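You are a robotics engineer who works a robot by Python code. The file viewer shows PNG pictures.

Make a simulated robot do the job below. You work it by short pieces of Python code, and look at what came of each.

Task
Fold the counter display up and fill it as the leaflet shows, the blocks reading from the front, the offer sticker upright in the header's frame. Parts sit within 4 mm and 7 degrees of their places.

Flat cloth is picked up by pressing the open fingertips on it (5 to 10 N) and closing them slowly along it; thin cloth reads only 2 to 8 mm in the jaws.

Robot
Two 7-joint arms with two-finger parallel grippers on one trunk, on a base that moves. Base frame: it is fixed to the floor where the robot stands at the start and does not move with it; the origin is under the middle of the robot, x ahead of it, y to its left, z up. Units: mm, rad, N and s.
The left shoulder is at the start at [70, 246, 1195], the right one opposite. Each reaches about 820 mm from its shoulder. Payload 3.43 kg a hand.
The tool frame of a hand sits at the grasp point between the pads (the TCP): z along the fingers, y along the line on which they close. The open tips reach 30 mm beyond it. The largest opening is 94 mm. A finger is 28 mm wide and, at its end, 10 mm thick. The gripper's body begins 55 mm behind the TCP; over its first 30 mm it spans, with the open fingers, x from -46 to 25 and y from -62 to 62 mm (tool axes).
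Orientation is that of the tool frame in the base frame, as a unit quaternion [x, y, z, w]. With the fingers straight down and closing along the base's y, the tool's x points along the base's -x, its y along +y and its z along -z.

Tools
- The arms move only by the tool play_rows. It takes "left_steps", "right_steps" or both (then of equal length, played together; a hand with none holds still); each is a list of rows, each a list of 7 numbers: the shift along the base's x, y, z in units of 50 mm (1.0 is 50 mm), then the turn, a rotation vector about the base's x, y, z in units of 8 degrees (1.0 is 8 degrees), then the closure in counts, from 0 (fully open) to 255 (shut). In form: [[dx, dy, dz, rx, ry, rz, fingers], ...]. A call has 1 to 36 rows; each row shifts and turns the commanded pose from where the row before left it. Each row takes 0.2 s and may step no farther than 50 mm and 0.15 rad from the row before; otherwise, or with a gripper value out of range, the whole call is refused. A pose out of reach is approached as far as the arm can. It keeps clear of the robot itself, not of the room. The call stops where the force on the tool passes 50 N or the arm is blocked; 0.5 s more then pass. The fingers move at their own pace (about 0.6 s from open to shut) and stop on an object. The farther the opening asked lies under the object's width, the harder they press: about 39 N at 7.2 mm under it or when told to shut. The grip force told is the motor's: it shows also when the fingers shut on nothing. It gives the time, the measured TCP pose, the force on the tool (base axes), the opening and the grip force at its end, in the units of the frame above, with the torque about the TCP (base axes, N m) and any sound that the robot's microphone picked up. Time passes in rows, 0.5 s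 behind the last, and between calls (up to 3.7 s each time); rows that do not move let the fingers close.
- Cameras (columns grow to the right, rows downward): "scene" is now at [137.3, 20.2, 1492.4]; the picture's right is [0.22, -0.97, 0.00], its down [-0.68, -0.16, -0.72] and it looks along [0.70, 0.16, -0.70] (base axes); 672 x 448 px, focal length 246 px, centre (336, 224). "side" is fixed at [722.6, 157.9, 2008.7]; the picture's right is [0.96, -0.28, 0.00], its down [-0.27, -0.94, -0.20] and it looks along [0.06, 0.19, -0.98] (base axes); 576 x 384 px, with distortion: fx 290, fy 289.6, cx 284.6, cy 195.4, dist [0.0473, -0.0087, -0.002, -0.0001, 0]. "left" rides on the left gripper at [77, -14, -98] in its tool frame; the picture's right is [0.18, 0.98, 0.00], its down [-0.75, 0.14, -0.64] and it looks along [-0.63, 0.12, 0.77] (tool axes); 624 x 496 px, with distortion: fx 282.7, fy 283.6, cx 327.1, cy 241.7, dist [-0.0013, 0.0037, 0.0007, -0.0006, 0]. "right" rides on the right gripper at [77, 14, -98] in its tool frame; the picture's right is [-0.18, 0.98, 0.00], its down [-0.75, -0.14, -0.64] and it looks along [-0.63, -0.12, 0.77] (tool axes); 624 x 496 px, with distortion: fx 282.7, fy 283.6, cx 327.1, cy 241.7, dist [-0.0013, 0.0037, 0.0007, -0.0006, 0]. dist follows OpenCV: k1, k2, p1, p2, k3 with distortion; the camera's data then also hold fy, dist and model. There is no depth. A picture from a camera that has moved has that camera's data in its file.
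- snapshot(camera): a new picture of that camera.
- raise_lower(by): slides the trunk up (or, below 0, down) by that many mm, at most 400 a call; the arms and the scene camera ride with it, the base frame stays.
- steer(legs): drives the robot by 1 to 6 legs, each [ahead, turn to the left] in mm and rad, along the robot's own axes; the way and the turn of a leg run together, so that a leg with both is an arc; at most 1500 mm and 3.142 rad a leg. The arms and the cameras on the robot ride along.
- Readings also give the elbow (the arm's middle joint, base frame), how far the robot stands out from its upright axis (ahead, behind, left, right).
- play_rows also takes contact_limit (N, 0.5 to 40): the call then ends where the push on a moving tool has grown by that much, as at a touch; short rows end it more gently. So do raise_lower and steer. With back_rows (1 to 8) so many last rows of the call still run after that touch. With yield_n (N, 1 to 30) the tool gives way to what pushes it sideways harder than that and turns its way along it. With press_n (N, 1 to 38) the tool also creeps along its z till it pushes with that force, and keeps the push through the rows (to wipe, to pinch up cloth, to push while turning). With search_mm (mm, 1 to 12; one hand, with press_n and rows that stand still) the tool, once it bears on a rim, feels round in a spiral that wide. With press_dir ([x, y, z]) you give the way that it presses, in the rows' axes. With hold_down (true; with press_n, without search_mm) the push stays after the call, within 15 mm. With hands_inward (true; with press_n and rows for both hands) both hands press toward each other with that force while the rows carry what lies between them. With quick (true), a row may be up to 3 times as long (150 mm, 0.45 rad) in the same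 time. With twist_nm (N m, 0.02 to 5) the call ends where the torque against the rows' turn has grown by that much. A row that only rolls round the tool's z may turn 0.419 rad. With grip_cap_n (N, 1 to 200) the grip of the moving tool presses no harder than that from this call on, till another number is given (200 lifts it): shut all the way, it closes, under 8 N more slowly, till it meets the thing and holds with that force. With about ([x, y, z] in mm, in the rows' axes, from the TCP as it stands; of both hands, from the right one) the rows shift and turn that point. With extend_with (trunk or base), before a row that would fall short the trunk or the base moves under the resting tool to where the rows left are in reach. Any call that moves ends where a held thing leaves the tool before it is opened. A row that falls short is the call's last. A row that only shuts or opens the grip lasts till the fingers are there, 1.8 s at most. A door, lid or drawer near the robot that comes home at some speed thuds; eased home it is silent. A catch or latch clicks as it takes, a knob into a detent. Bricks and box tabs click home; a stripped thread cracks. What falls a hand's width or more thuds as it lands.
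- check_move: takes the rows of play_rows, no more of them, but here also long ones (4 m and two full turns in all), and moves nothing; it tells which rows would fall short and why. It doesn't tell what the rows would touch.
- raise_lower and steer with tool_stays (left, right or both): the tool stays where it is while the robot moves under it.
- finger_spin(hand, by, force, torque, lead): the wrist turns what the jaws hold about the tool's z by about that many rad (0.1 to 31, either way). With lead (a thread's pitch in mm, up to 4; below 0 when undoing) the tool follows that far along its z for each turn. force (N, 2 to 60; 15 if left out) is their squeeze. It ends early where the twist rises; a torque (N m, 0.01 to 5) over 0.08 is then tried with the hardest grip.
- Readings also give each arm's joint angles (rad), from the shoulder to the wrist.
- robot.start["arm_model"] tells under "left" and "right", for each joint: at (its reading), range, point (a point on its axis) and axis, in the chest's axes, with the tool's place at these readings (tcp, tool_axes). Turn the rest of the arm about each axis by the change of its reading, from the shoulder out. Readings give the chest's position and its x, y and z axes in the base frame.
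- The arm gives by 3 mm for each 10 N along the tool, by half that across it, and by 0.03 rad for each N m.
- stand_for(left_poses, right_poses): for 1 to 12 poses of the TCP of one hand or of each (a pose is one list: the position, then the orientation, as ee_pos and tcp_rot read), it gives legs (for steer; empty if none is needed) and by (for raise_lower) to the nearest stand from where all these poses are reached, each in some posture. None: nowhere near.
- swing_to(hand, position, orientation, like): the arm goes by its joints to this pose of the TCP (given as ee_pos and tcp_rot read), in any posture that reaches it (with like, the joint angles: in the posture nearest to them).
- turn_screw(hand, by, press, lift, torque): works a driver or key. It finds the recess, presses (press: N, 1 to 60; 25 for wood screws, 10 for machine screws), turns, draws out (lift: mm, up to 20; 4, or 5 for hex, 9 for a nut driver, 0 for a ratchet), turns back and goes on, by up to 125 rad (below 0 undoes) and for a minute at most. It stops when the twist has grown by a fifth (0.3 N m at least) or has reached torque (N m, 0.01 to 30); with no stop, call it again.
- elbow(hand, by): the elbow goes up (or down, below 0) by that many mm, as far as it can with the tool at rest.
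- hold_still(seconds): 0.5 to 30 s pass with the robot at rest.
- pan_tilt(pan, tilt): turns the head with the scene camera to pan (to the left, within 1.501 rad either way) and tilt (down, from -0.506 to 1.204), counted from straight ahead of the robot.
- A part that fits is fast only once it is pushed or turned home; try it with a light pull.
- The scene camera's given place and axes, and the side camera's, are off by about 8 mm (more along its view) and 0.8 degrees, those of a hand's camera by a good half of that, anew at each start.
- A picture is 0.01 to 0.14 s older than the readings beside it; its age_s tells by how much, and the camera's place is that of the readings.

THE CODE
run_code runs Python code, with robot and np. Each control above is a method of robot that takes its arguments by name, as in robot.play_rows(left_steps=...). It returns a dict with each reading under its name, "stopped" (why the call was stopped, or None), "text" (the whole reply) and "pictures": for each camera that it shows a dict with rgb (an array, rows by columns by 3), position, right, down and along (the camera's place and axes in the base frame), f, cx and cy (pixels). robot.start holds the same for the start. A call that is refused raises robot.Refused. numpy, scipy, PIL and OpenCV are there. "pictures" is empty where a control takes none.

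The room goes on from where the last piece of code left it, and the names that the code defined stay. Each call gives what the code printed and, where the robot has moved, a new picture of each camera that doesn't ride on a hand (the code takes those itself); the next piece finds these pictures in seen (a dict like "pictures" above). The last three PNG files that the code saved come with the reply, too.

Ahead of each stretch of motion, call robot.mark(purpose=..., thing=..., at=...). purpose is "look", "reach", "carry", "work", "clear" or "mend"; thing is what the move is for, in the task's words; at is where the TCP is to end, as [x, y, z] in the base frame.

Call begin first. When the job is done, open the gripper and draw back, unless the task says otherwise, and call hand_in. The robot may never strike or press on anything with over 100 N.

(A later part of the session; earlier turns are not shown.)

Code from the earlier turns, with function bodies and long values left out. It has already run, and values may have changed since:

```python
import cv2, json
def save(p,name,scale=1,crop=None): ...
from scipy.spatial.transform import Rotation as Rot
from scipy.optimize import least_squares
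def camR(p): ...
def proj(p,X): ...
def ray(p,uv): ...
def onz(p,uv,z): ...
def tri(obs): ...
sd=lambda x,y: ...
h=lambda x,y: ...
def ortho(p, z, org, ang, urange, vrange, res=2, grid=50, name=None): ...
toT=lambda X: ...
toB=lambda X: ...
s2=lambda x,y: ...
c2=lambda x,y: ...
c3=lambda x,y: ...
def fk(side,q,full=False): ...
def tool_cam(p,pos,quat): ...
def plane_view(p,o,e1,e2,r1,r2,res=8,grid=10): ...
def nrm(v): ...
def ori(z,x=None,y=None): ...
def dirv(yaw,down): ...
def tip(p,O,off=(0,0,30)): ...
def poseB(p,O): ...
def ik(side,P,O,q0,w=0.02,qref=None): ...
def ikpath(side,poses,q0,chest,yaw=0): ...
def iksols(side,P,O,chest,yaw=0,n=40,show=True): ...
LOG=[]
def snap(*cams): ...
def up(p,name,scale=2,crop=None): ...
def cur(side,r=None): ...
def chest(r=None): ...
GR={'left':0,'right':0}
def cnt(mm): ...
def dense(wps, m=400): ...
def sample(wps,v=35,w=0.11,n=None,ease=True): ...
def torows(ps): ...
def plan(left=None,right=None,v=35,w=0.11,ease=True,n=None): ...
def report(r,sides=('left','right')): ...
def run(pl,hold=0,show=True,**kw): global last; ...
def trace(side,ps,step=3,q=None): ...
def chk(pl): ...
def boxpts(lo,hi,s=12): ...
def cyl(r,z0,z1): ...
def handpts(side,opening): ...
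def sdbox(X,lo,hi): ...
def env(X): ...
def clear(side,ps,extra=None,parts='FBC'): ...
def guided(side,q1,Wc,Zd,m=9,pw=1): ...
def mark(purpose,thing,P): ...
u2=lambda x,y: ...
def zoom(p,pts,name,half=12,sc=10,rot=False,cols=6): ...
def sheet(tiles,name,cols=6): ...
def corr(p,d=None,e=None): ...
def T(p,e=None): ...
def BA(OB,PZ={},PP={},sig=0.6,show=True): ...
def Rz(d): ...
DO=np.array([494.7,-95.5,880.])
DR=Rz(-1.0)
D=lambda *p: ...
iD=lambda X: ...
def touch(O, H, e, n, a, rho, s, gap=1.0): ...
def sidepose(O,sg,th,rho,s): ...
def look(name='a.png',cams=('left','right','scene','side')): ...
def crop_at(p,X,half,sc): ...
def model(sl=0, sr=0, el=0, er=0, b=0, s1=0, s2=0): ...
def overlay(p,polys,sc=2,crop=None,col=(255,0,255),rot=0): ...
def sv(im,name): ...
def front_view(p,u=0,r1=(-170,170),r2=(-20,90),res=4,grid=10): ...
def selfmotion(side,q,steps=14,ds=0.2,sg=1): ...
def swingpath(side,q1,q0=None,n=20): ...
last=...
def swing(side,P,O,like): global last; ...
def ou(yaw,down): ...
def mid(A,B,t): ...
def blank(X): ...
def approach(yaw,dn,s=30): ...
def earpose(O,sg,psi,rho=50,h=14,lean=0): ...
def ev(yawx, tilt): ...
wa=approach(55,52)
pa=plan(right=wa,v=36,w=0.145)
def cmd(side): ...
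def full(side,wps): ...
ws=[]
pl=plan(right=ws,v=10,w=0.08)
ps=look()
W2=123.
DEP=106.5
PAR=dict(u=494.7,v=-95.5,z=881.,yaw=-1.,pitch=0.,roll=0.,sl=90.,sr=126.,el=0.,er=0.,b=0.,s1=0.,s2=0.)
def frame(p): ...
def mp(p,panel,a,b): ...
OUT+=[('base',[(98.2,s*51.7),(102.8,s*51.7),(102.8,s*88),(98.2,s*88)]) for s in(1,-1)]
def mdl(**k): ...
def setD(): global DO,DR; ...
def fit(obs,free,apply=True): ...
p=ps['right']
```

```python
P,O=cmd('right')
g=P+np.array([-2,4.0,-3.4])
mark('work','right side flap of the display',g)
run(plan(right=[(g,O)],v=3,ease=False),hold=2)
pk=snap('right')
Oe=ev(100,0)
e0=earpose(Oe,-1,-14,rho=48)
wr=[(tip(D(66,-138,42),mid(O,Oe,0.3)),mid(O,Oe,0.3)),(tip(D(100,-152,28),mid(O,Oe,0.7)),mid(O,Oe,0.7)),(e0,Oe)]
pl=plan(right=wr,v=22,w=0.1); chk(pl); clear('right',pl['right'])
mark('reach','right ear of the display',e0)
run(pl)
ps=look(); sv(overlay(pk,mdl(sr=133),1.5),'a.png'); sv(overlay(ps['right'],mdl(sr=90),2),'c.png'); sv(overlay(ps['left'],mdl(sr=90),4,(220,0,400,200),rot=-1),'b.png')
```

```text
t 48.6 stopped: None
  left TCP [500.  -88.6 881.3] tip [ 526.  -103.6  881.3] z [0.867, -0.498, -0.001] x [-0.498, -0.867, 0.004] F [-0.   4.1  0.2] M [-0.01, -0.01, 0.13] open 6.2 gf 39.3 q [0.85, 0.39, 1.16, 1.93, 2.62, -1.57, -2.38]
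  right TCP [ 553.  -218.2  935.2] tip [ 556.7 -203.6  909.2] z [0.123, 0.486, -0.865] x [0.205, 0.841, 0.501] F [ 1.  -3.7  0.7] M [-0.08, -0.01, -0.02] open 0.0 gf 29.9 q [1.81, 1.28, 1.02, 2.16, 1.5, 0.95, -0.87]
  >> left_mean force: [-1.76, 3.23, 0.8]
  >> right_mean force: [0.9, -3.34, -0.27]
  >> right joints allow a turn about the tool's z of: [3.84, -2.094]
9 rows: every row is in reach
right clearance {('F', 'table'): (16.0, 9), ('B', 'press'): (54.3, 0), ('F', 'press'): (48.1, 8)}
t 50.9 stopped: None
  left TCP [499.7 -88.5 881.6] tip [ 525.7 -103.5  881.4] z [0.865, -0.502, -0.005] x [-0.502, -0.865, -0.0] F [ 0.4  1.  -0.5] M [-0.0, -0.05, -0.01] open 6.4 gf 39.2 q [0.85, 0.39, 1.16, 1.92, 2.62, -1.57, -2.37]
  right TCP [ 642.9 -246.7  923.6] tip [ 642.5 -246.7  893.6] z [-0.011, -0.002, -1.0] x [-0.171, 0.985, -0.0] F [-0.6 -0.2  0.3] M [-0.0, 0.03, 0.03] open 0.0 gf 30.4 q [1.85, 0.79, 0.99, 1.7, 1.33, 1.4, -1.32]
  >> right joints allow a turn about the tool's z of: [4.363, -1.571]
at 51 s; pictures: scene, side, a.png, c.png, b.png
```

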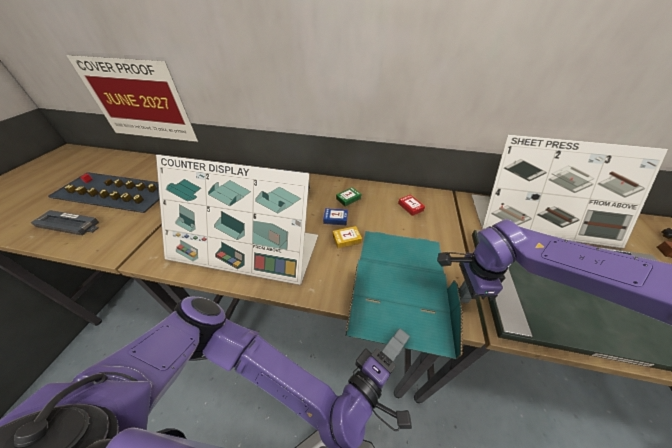

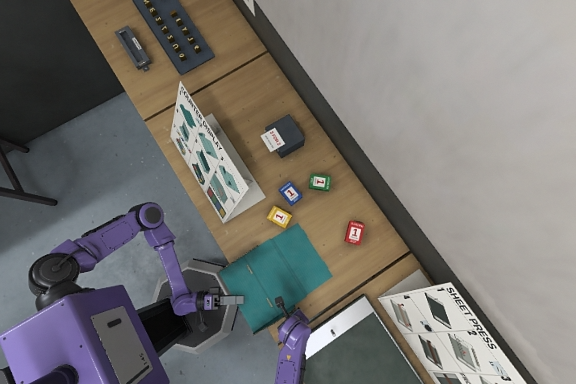

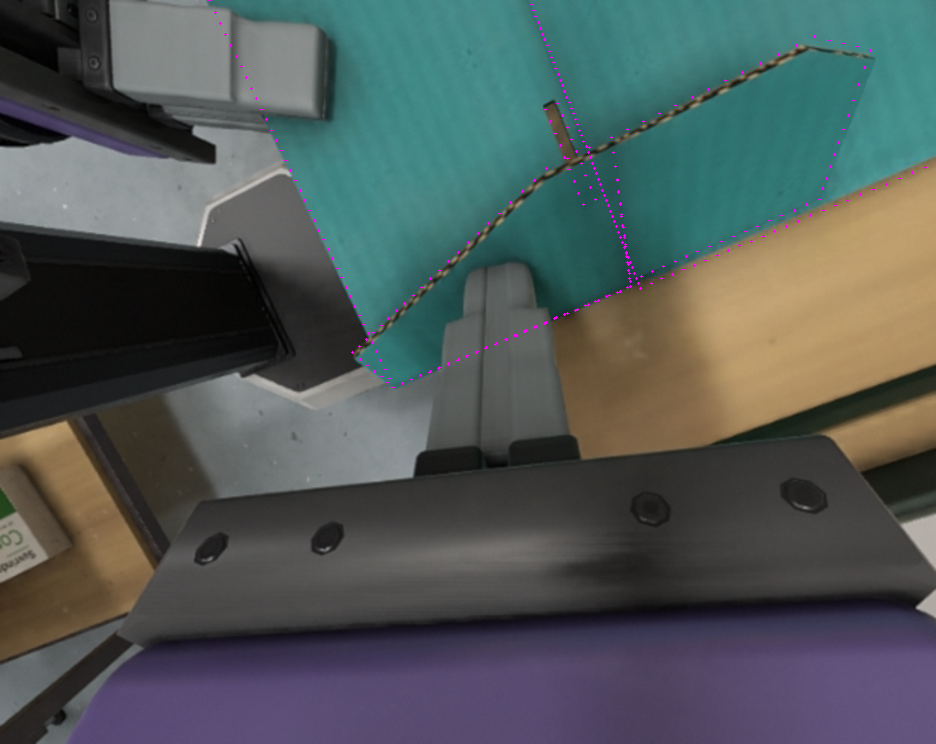

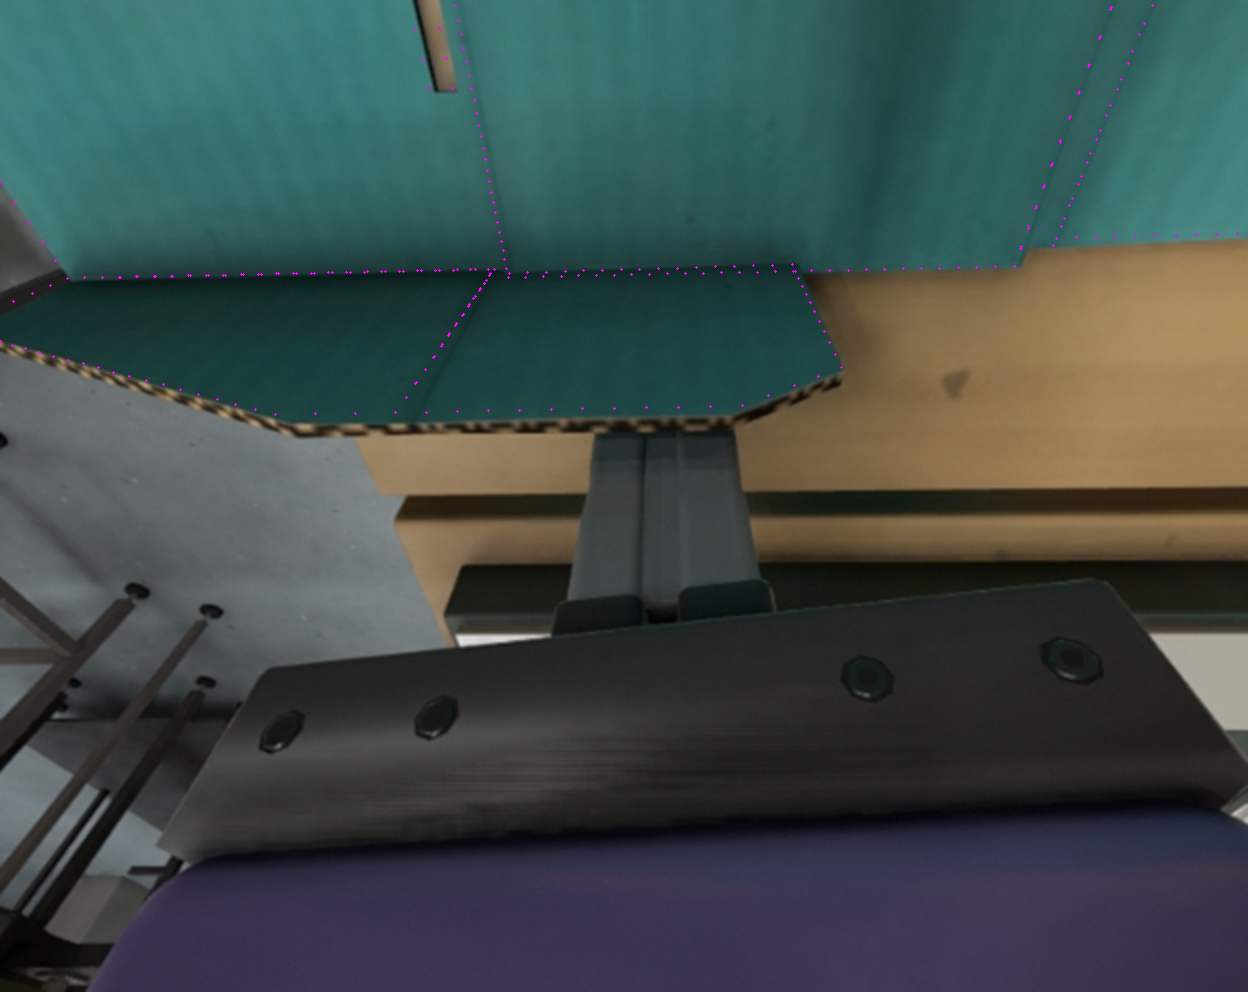

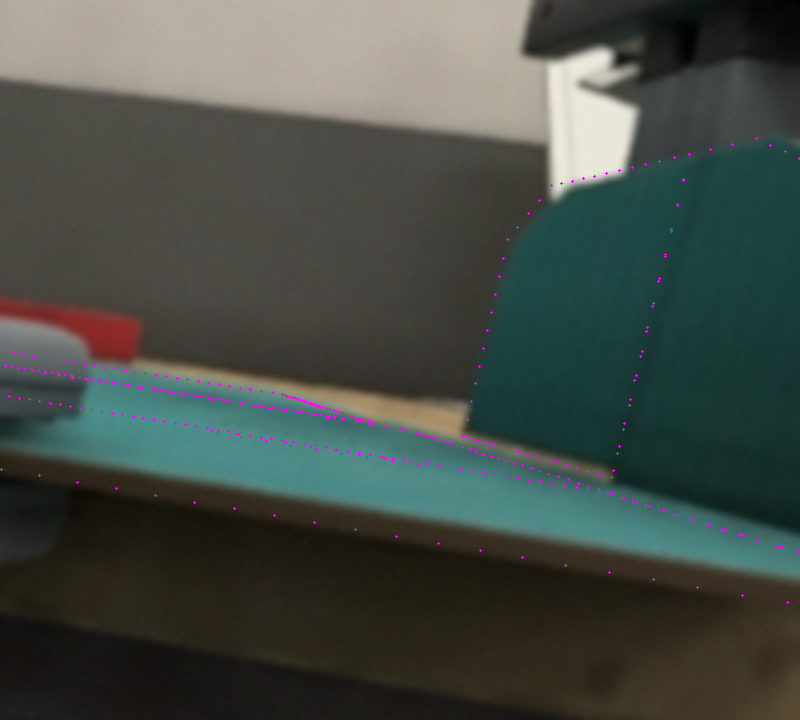

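```python
PAR.update(sr=88.,er=0.)
we=[(earpose(ev(100,t),-1,a,rho=rho),ev(100,t)) for a,t,rho in((5,1,48),(25,4,48),(45,8,48),(68,12,48),(90,15,48),(112,17,48),(134,18,48))]
pl=plan(right=we,v=14,w=0.08); chk(pl); clear('right',pl['right'])
mark('work','right ear of the display',we[-1][0])
run(pl,hold=2,contact_limit=10)
ps=look(); sv(overlay(ps['right'],mdl(er=134),2),'c.png'); sv(overlay(ps['left'],mdl(er=134),4,(200,0,400,220),rot=-1),'b.png'); sv(overlay(ps['scene'],mdl(er=134),6,(330,220,510,380)),'a.png')
```

```text
11 rows: every row is in reach
right clearance {('F', 'table'): (12.2, 11), ('F', 'press'): (49.8, 0)}
t 56.6 stopped: None
  left TCP [499.5 -88.2 881.5] tip [ 525.4 -103.3  881.4] z [0.864, -0.503, -0.004] x [-0.503, -0.864, 0.001] F [-2.1 -0.5 -0.4] M [0.04, -0.02, -0.16] open 6.4 gf 38.4 q [0.85, 0.39, 1.15, 1.92, 2.61, -1.56, -2.37]
  right TCP [ 588.3 -173.   924. ] tip [ 579.1 -173.   895.4] z [-0.305, 0.001, -0.952] x [-0.163, 0.985, 0.053] F [ 1.2  0.4 -0.2] M [0.04, -0.03, 0.01] open 0.0 gf 30.3 q [1.79, 0.6, 1.03, 1.65, 1.52, 1.6, -1.34]
  >> left_mean force: [-2.18, -0.41, -0.11]
  >> right_mean force: [1.7, 0.34, -0.08]
  >> right joints allow a turn about the tool's z of: [4.363, -1.571]
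at 57 s; pictures: scene, side, c.png, b.png, a.png
```

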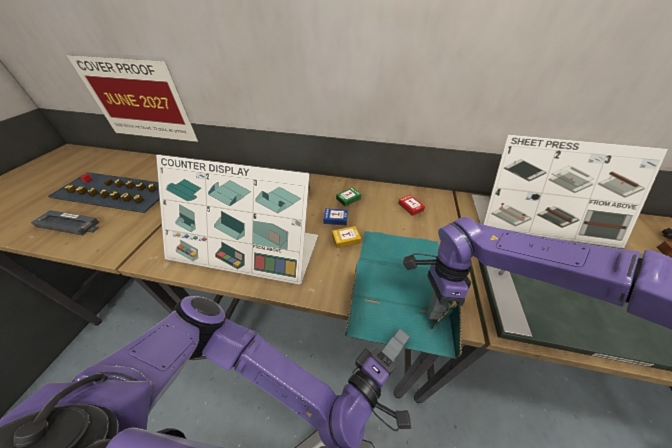

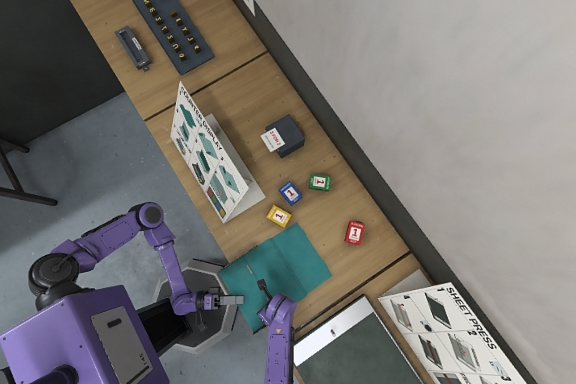

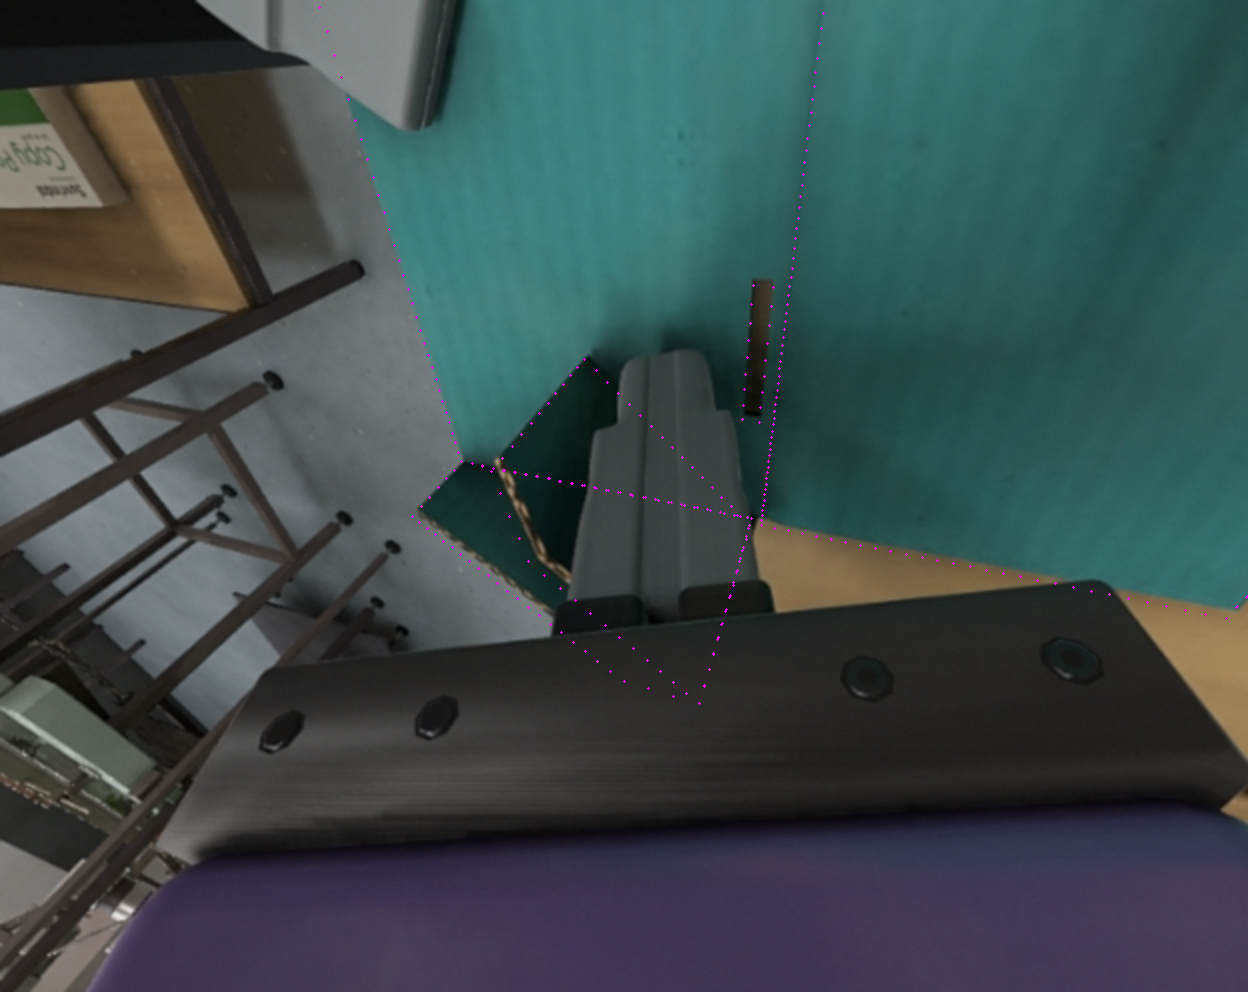

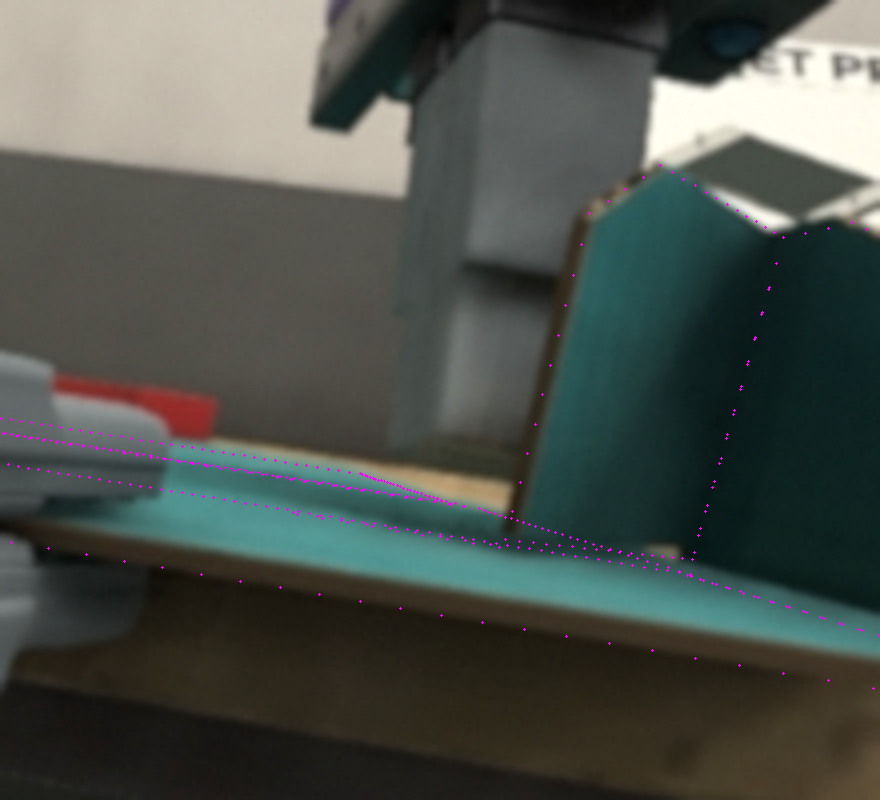

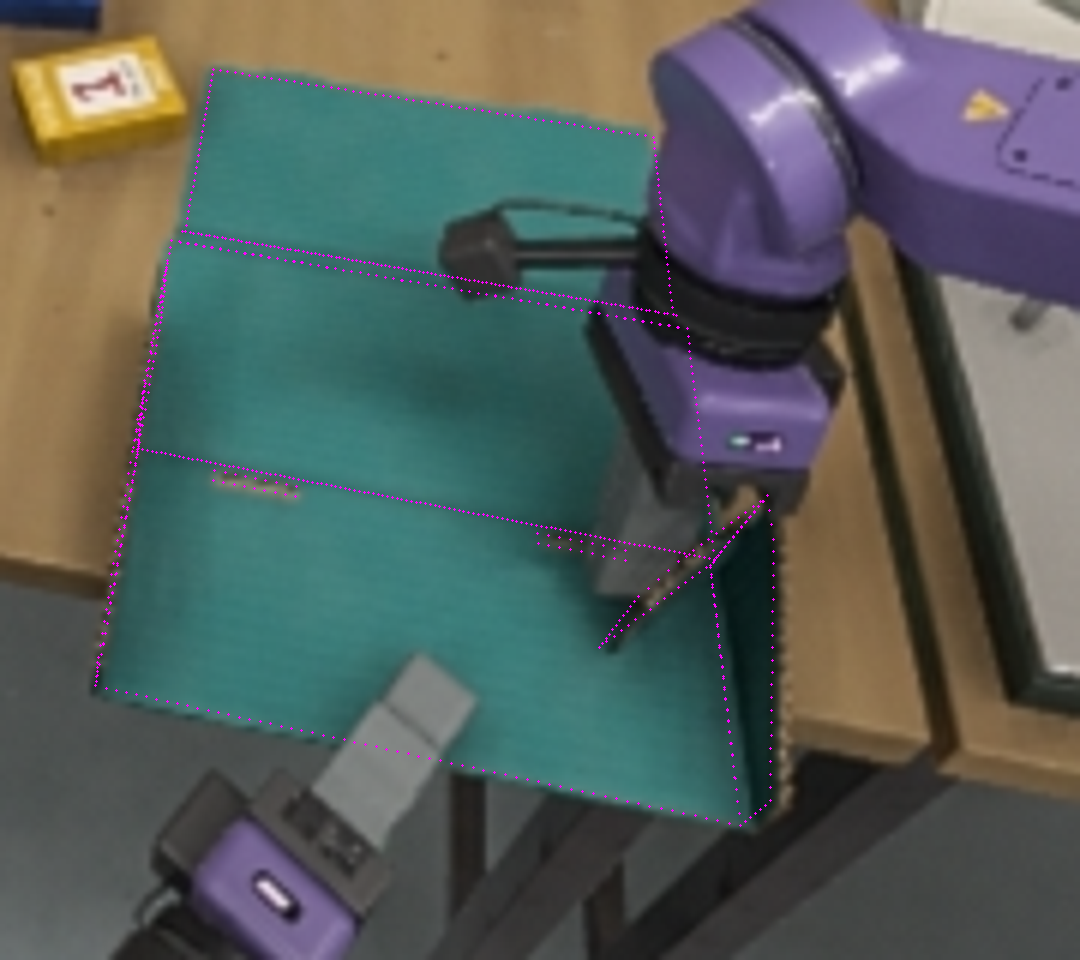

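```python
P,O=cmd('right')
g=earpose(O,-1,138,rho=48)
Of=ev(145,0)
f0=earpose(Of,1,-14,rho=48)
wr=[(tip(D(118,-62,24),ev(105,10)),ev(105,10)),(tip(D(135,20,62),ev(120,3)),ev(120,3)),(tip(D(146,112,82),ev(138,0)),ev(138,0)),(tip(D(148,152,72),Of),Of),(f0,Of)]
p1=plan(right=[(g,O)],v=5,ease=False)
p2={'right':sample([(g,O,255)]+[(a,b,255) for a,b in wr],38,0.12)}
pl={'right':p1['right']+[p1['right'][-1]]+p2['right'][1:]}
def earL(X):
    return dict(earL=sdbox(iD(X),(0,W2-2,0),(172,W2+2,62)))
chk(pl); clear('right',pl['right'],earL)
mark('reach','left ear of the display',f0)
run(pl)
ps=look(); sv(overlay(ps['right'],mdl(er=92),2,rot=2),'c.png'); sv(overlay(ps['left'],mdl(er=92),4,(200,0,400,220),rot=-1),'b.png'); sv(overlay(ps['side'],mdl(er=92),8,(215,195,345,335)),'a.png')
```

```text
13 rows: every row is in reach
right clearance {('F', 'table'): (12.3, 2), ('F', 'earL'): (9.5, 12), ('B', 'board'): (40.6, 13), ('B', 'earL'): (37.0, 13)}
t 59.7 stopped: None
  left TCP [499.9 -88.1 881.5] tip [ 525.9 -103.1  881.4] z [0.865, -0.501, -0.004] x [-0.501, -0.865, 0.002] F [-0.4 -0.3  0. ] M [-0.02, -0.0, 0.02] open 6.0 gf 38.8 q [0.85, 0.39, 1.16, 1.92, 2.61, -1.57, -2.37]
  right TCP [634.3  64.8 925. ] tip [634.4  64.7 895. ] z [0.005, -0.003, -1.0] x [-0.815, 0.58, -0.006] F [0.1 0.2 0.1] M [-0.0, -0.01, -0.02] open 0.0 gf 30.0 q [1.69, -0.07, 1.16, 1.17, 1.44, 1.46, -1.78]
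  >> right joints allow a turn about the tool's z of: [4.887, -1.222]
at 60 s; pictures: scene, side, c.png, b.png, a.png
```

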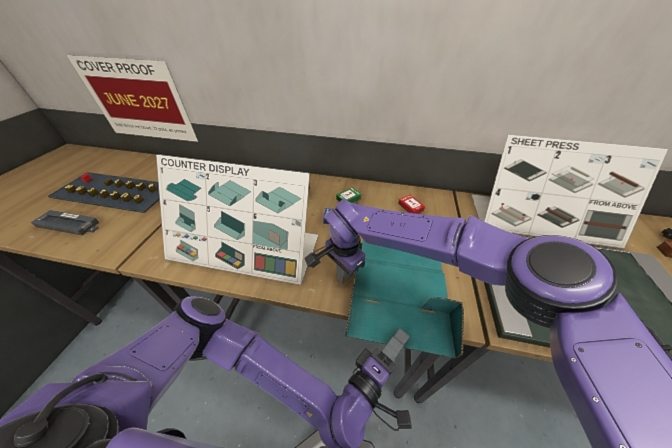

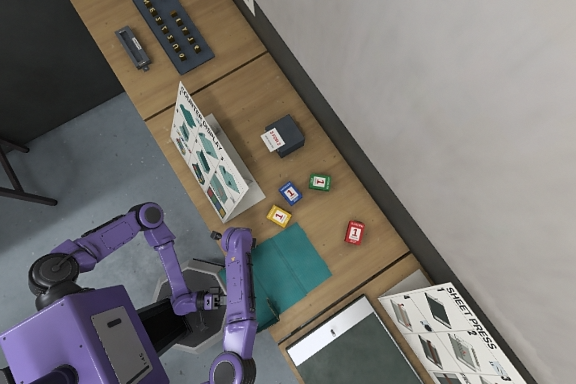

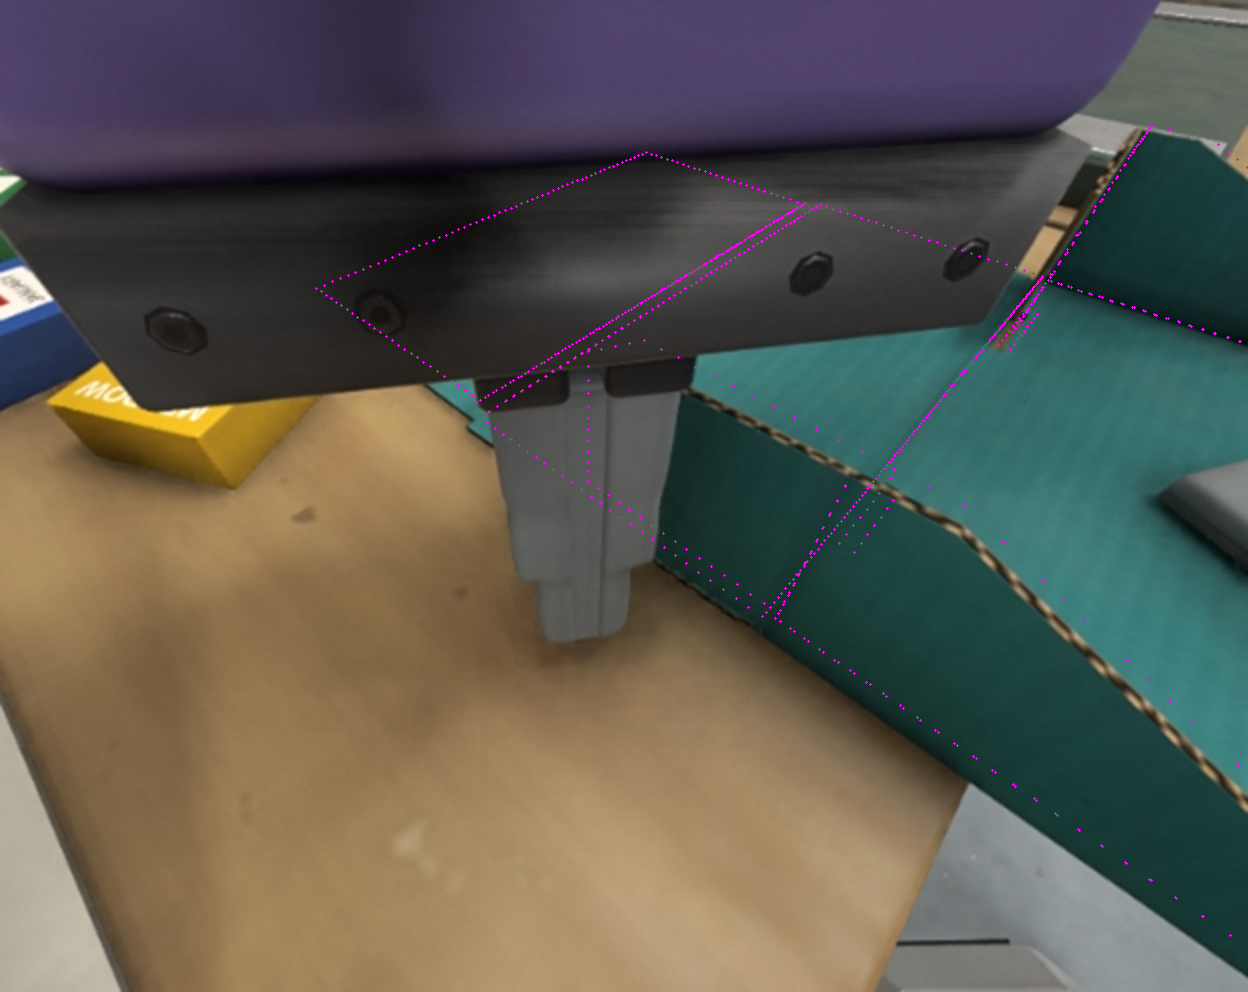

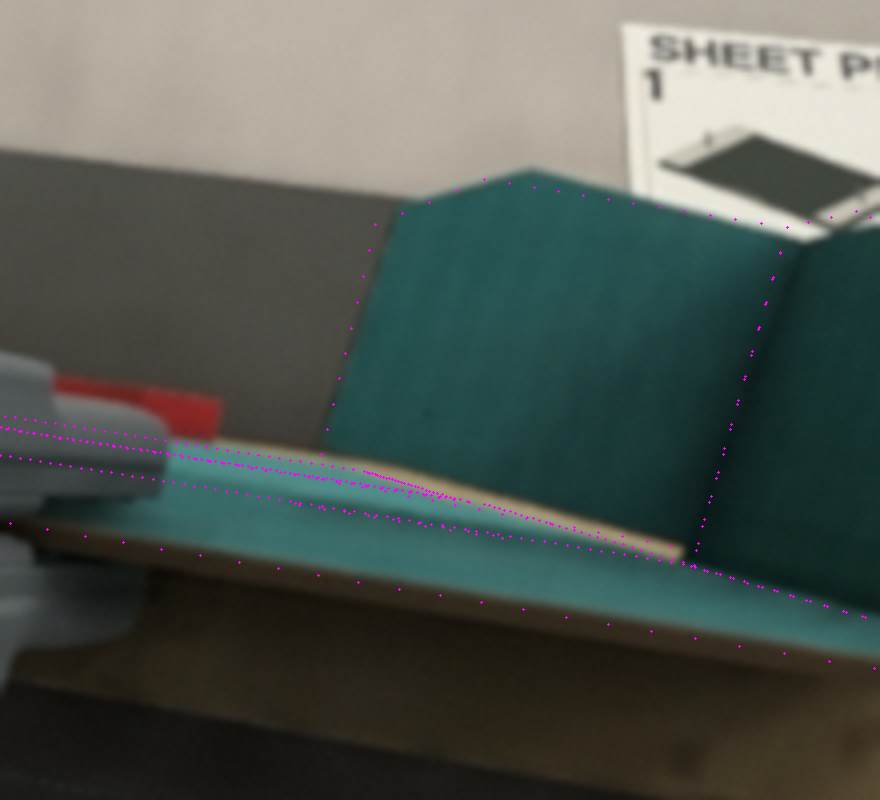

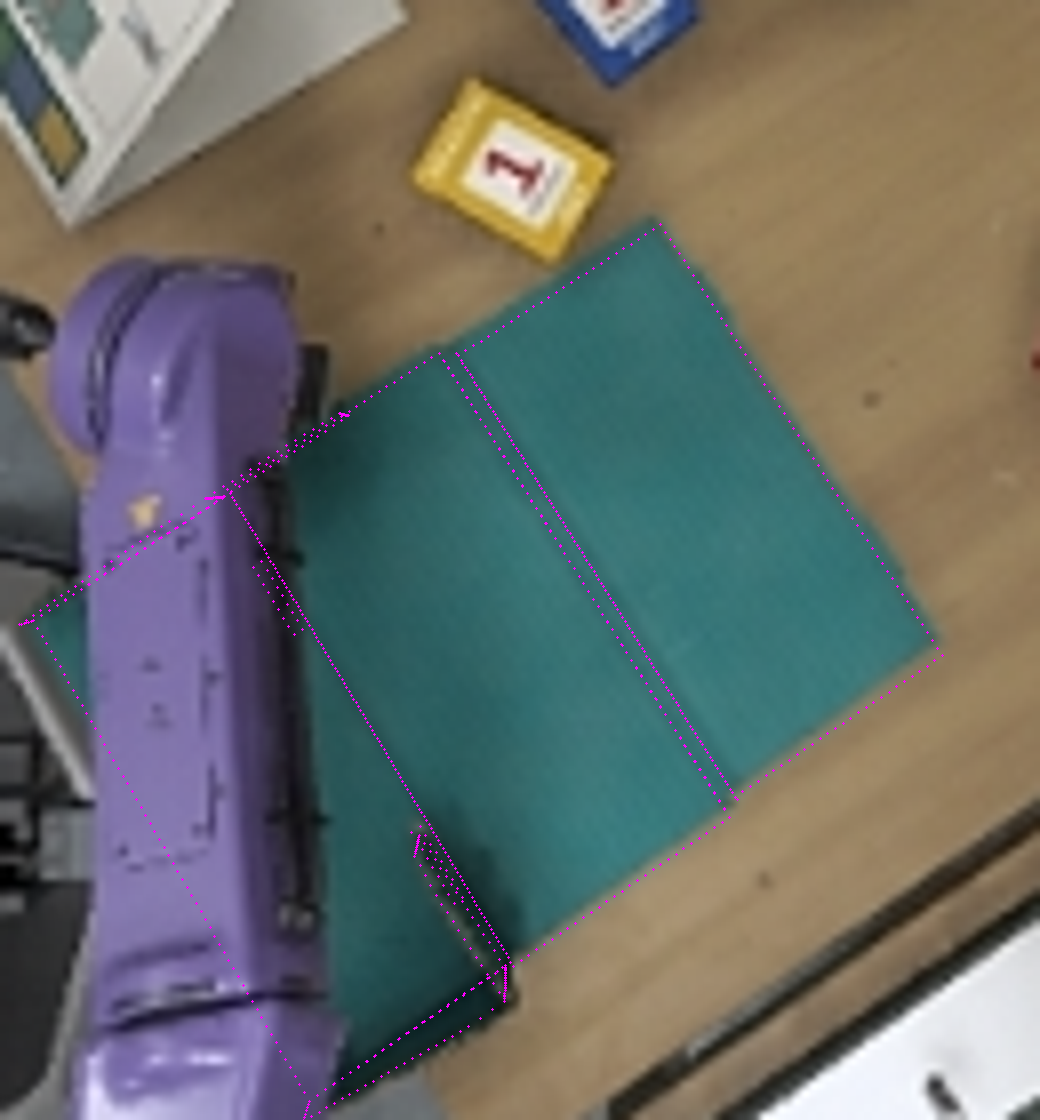

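```python
p=ps['right']; q=ps['left']; lc=lambda X,Y:(200+Y/4,220-X/4)
PAR.update(er=92.)
fit([(p,'sl',(85,62),u2(963,528)),(p,'sl',((85,62),(103,62)),u2(690,392)),(p,'base',((0,W2+1),(100,W2+1)),u2(968,783)),(p,'base',((0,W2+1),(100,W2+1)),u2(770,632)),(p,'sr',(103.5,62),u2(1143,131)),(p,'sr',(85,62),u2(1200,140)),(p,'sr',(103.5,0),u2(1050,281)),(p,'b',(117.5,125),u2(468,428)),
 (q,'er',(52,62),lc(530,170)),(q,'er',(69,51),lc(397,202)),(q,'er',(69,3),lc(325,445)),(q,'er',(0,62),lc(805,240)),(q,'er',(0,2),lc(685,560))],['u','v','yaw','sl','sr','er'])
sv(overlay(p,mdl(),2,rot=2),'c.png'); sv(overlay(q,mdl(),4,(200,0,400,220),rot=-1),'b.png')
```

```text
{'u': 495.78, 'v': -93.59, 'yaw': 1.59, 'sl': 87.6, 'sr': 82.83, 'er': 97.81} res [ 1.  -1.2 -1.9 -5.2 -0.1 -2.5  2.7 -2.6  1.8  3.1 -0.7 -2.1  1.  -4.3  3.3 -3.4 -1.8  0.5  1.7 -1.8  2.3 -1.9  3.1]
at 60 s; pictures: c.png, b.png
```

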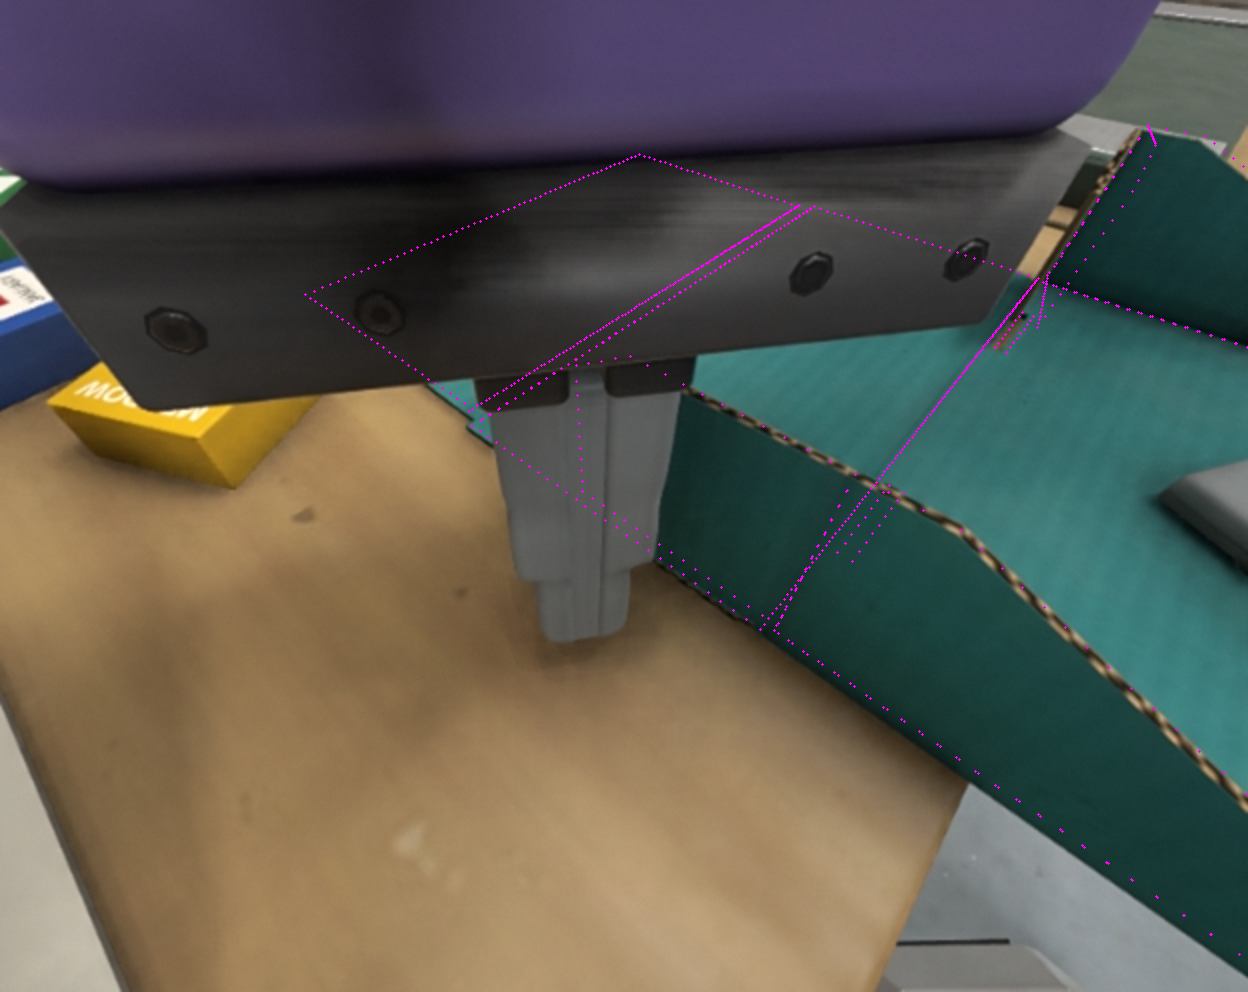

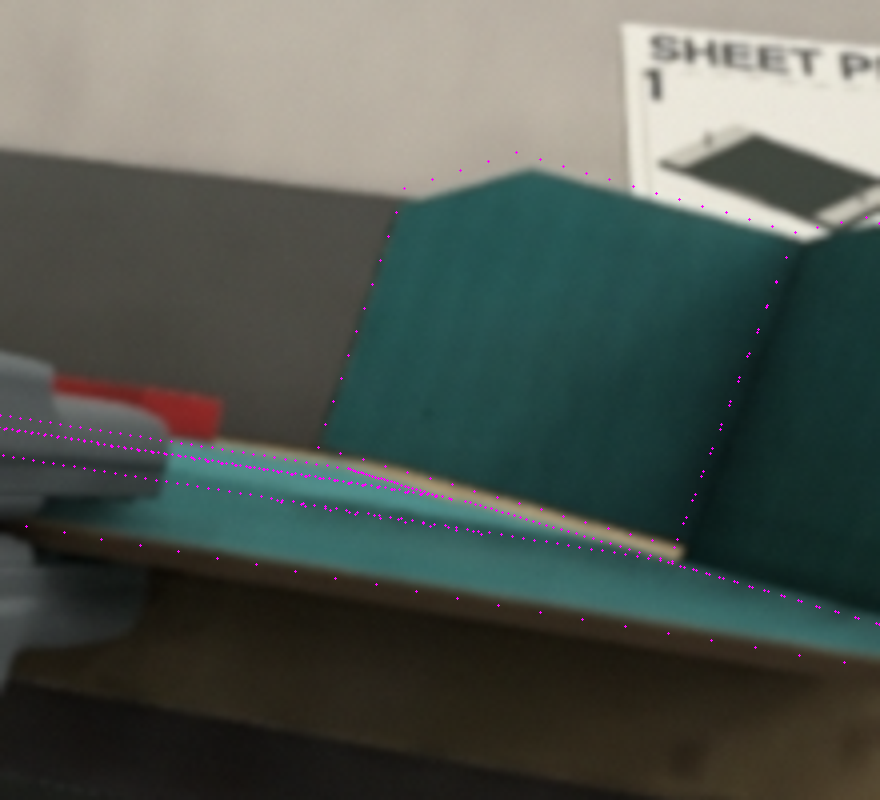

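```python
PAR.update(er=91.)
a=front_view(q,103.5,(30,140),(-10,75),9,5)
q_prev=[x for x in LOG if x['name']=='left'][-3]
print(q_prev['state']['time_s'])
b=plane_view(T(q_prev),D(0,-W2,0),DR[:,0]*-1,(0,0,1),(-180,-70),(-10,75),9,5)
sv(a,'a.png'); sv(b,'b.png')
```

```text
50.9
at 60 s; pictures: a.png, b.png
```

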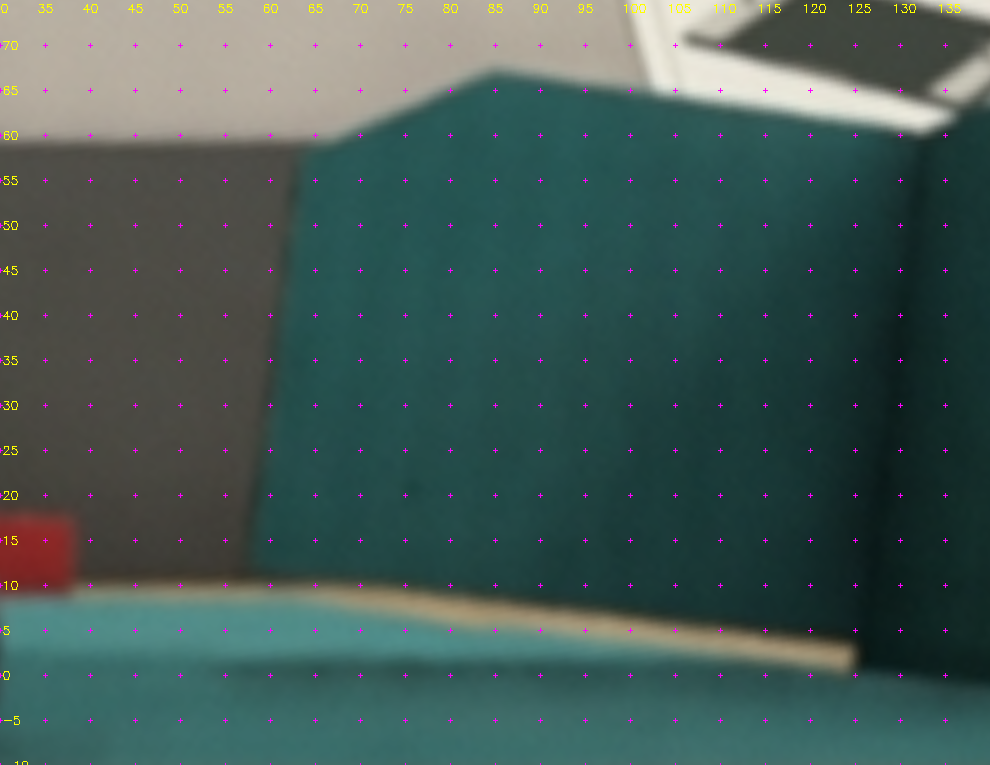

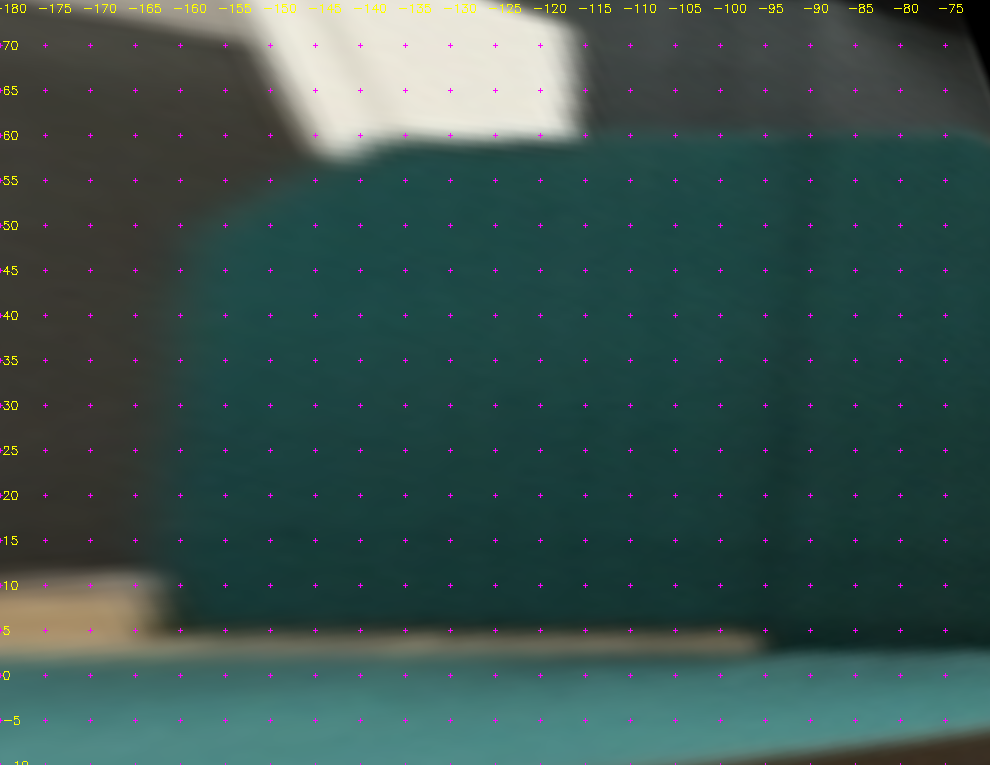

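```python
def shift(pa,pb,box):
    x0,y0,x1,y1=box
    A=cv2.cvtColor(pa['rgb'],cv2.COLOR_RGB2GRAY)[y0:y1,x0:x1].astype(np.float32); B=cv2.cvtColor(pb['rgb'],cv2.COLOR_RGB2GRAY)[y0:y1,x0:x1].astype(np.float32)
    W=np.eye(2,3,dtype=np.float32); c,W=cv2.findTransformECC(A,B,W,cv2.MOTION_TRANSLATION,(3,100,1e-5),None,3); return np.round(W[:,2].astype(float),2).tolist()
last=robot.hold_still(seconds=5)
p2,q2=snap('right','left')
print('left side kink',shift(p,p2,(125,215,165,250)),'table',shift(p,p2,(450,240,540,300)))
print('right ear corner',shift(q,q2,(232,70,262,125)),'red',shift(q,q2,(285,155,315,185)))
```

```text
left side kink [0.03, -0.71] table [0.25, -0.14]
right ear corner [-0.02, 0.0] red [-0.02, 0.01]
at 65 s; pictures: scene, side
```

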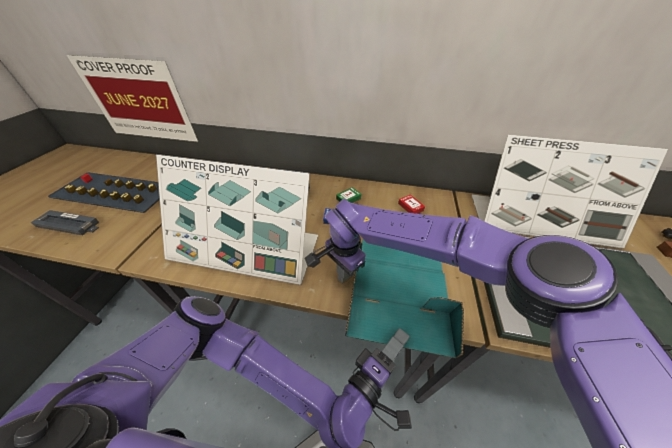

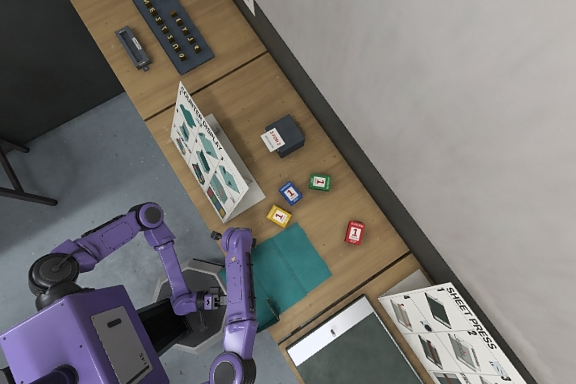

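```python
we=[(earpose(ev(yx,t),1,a,rho=rho),ev(yx,t)) for a,t,rho,yx in((0,0,46,145),(22,1,46,144),(45,4,46,142),(68,8,47,140),(90,12,48,138),(112,15,48,136),(136,17,48,135))]
pl=plan(right=we,v=14,w=0.08); chk(pl); clear('right',pl['right'])
mark('work','left ear of the display',we[-1][0])
run(pl,hold=2,contact_limit=10)
ps=look(); sv(overlay(ps['right'],mdl(el=136),2,rot=2),'c.png'); sv(overlay(ps['left'],mdl(el=136),2,rot=-1),'b.png'); sv(overlay(ps['scene'],mdl(el=136),6,(330,220,510,380)),'a.png')
```

```text
11 rows: every row is in reach
right clearance {('F', 'table'): (11.1, 11), ('B', 'board'): (39.9, 0)}
t 67.5 stopped: stopped in row 5 (right hand): the force on the tool changed by as much as was asked; the commanded pose now lies on the row's line, as far along as the tool got
  left TCP [497.3 -90.4 881.3] tip [ 523.  -106.   881.4] z [0.854, -0.52, 0.003] x [-0.52, -0.854, -0.003] F [-1.9 -0.6 -0.3] M [-0.02, -0.06, -0.04] open 6.5 gf 39.2 q [0.86, 0.39, 1.14, 1.92, 2.6, -1.55, -2.37]
  right TCP [648.6  21.4 925.6] tip [647.2  21.7 895.6] z [-0.047, 0.01, -0.999] x [-0.795, 0.606, 0.043] F [1.3 1.3 0.8] M [-0.02, -0.0, 0.03] open 0.0 gf 30.3 q [1.7, 0.04, 1.15, 1.22, 1.46, 1.48, -1.84]
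  >> right joints allow a turn about the tool's z of: [4.887, -1.047]
  >> stopped in row 5 (right hand): the force on the tool changed by as much as was asked; the commanded pose now lies on the row's line, as far along as the tool got
at 68 s; pictures: scene, side, c.png, b.png, a.png
```

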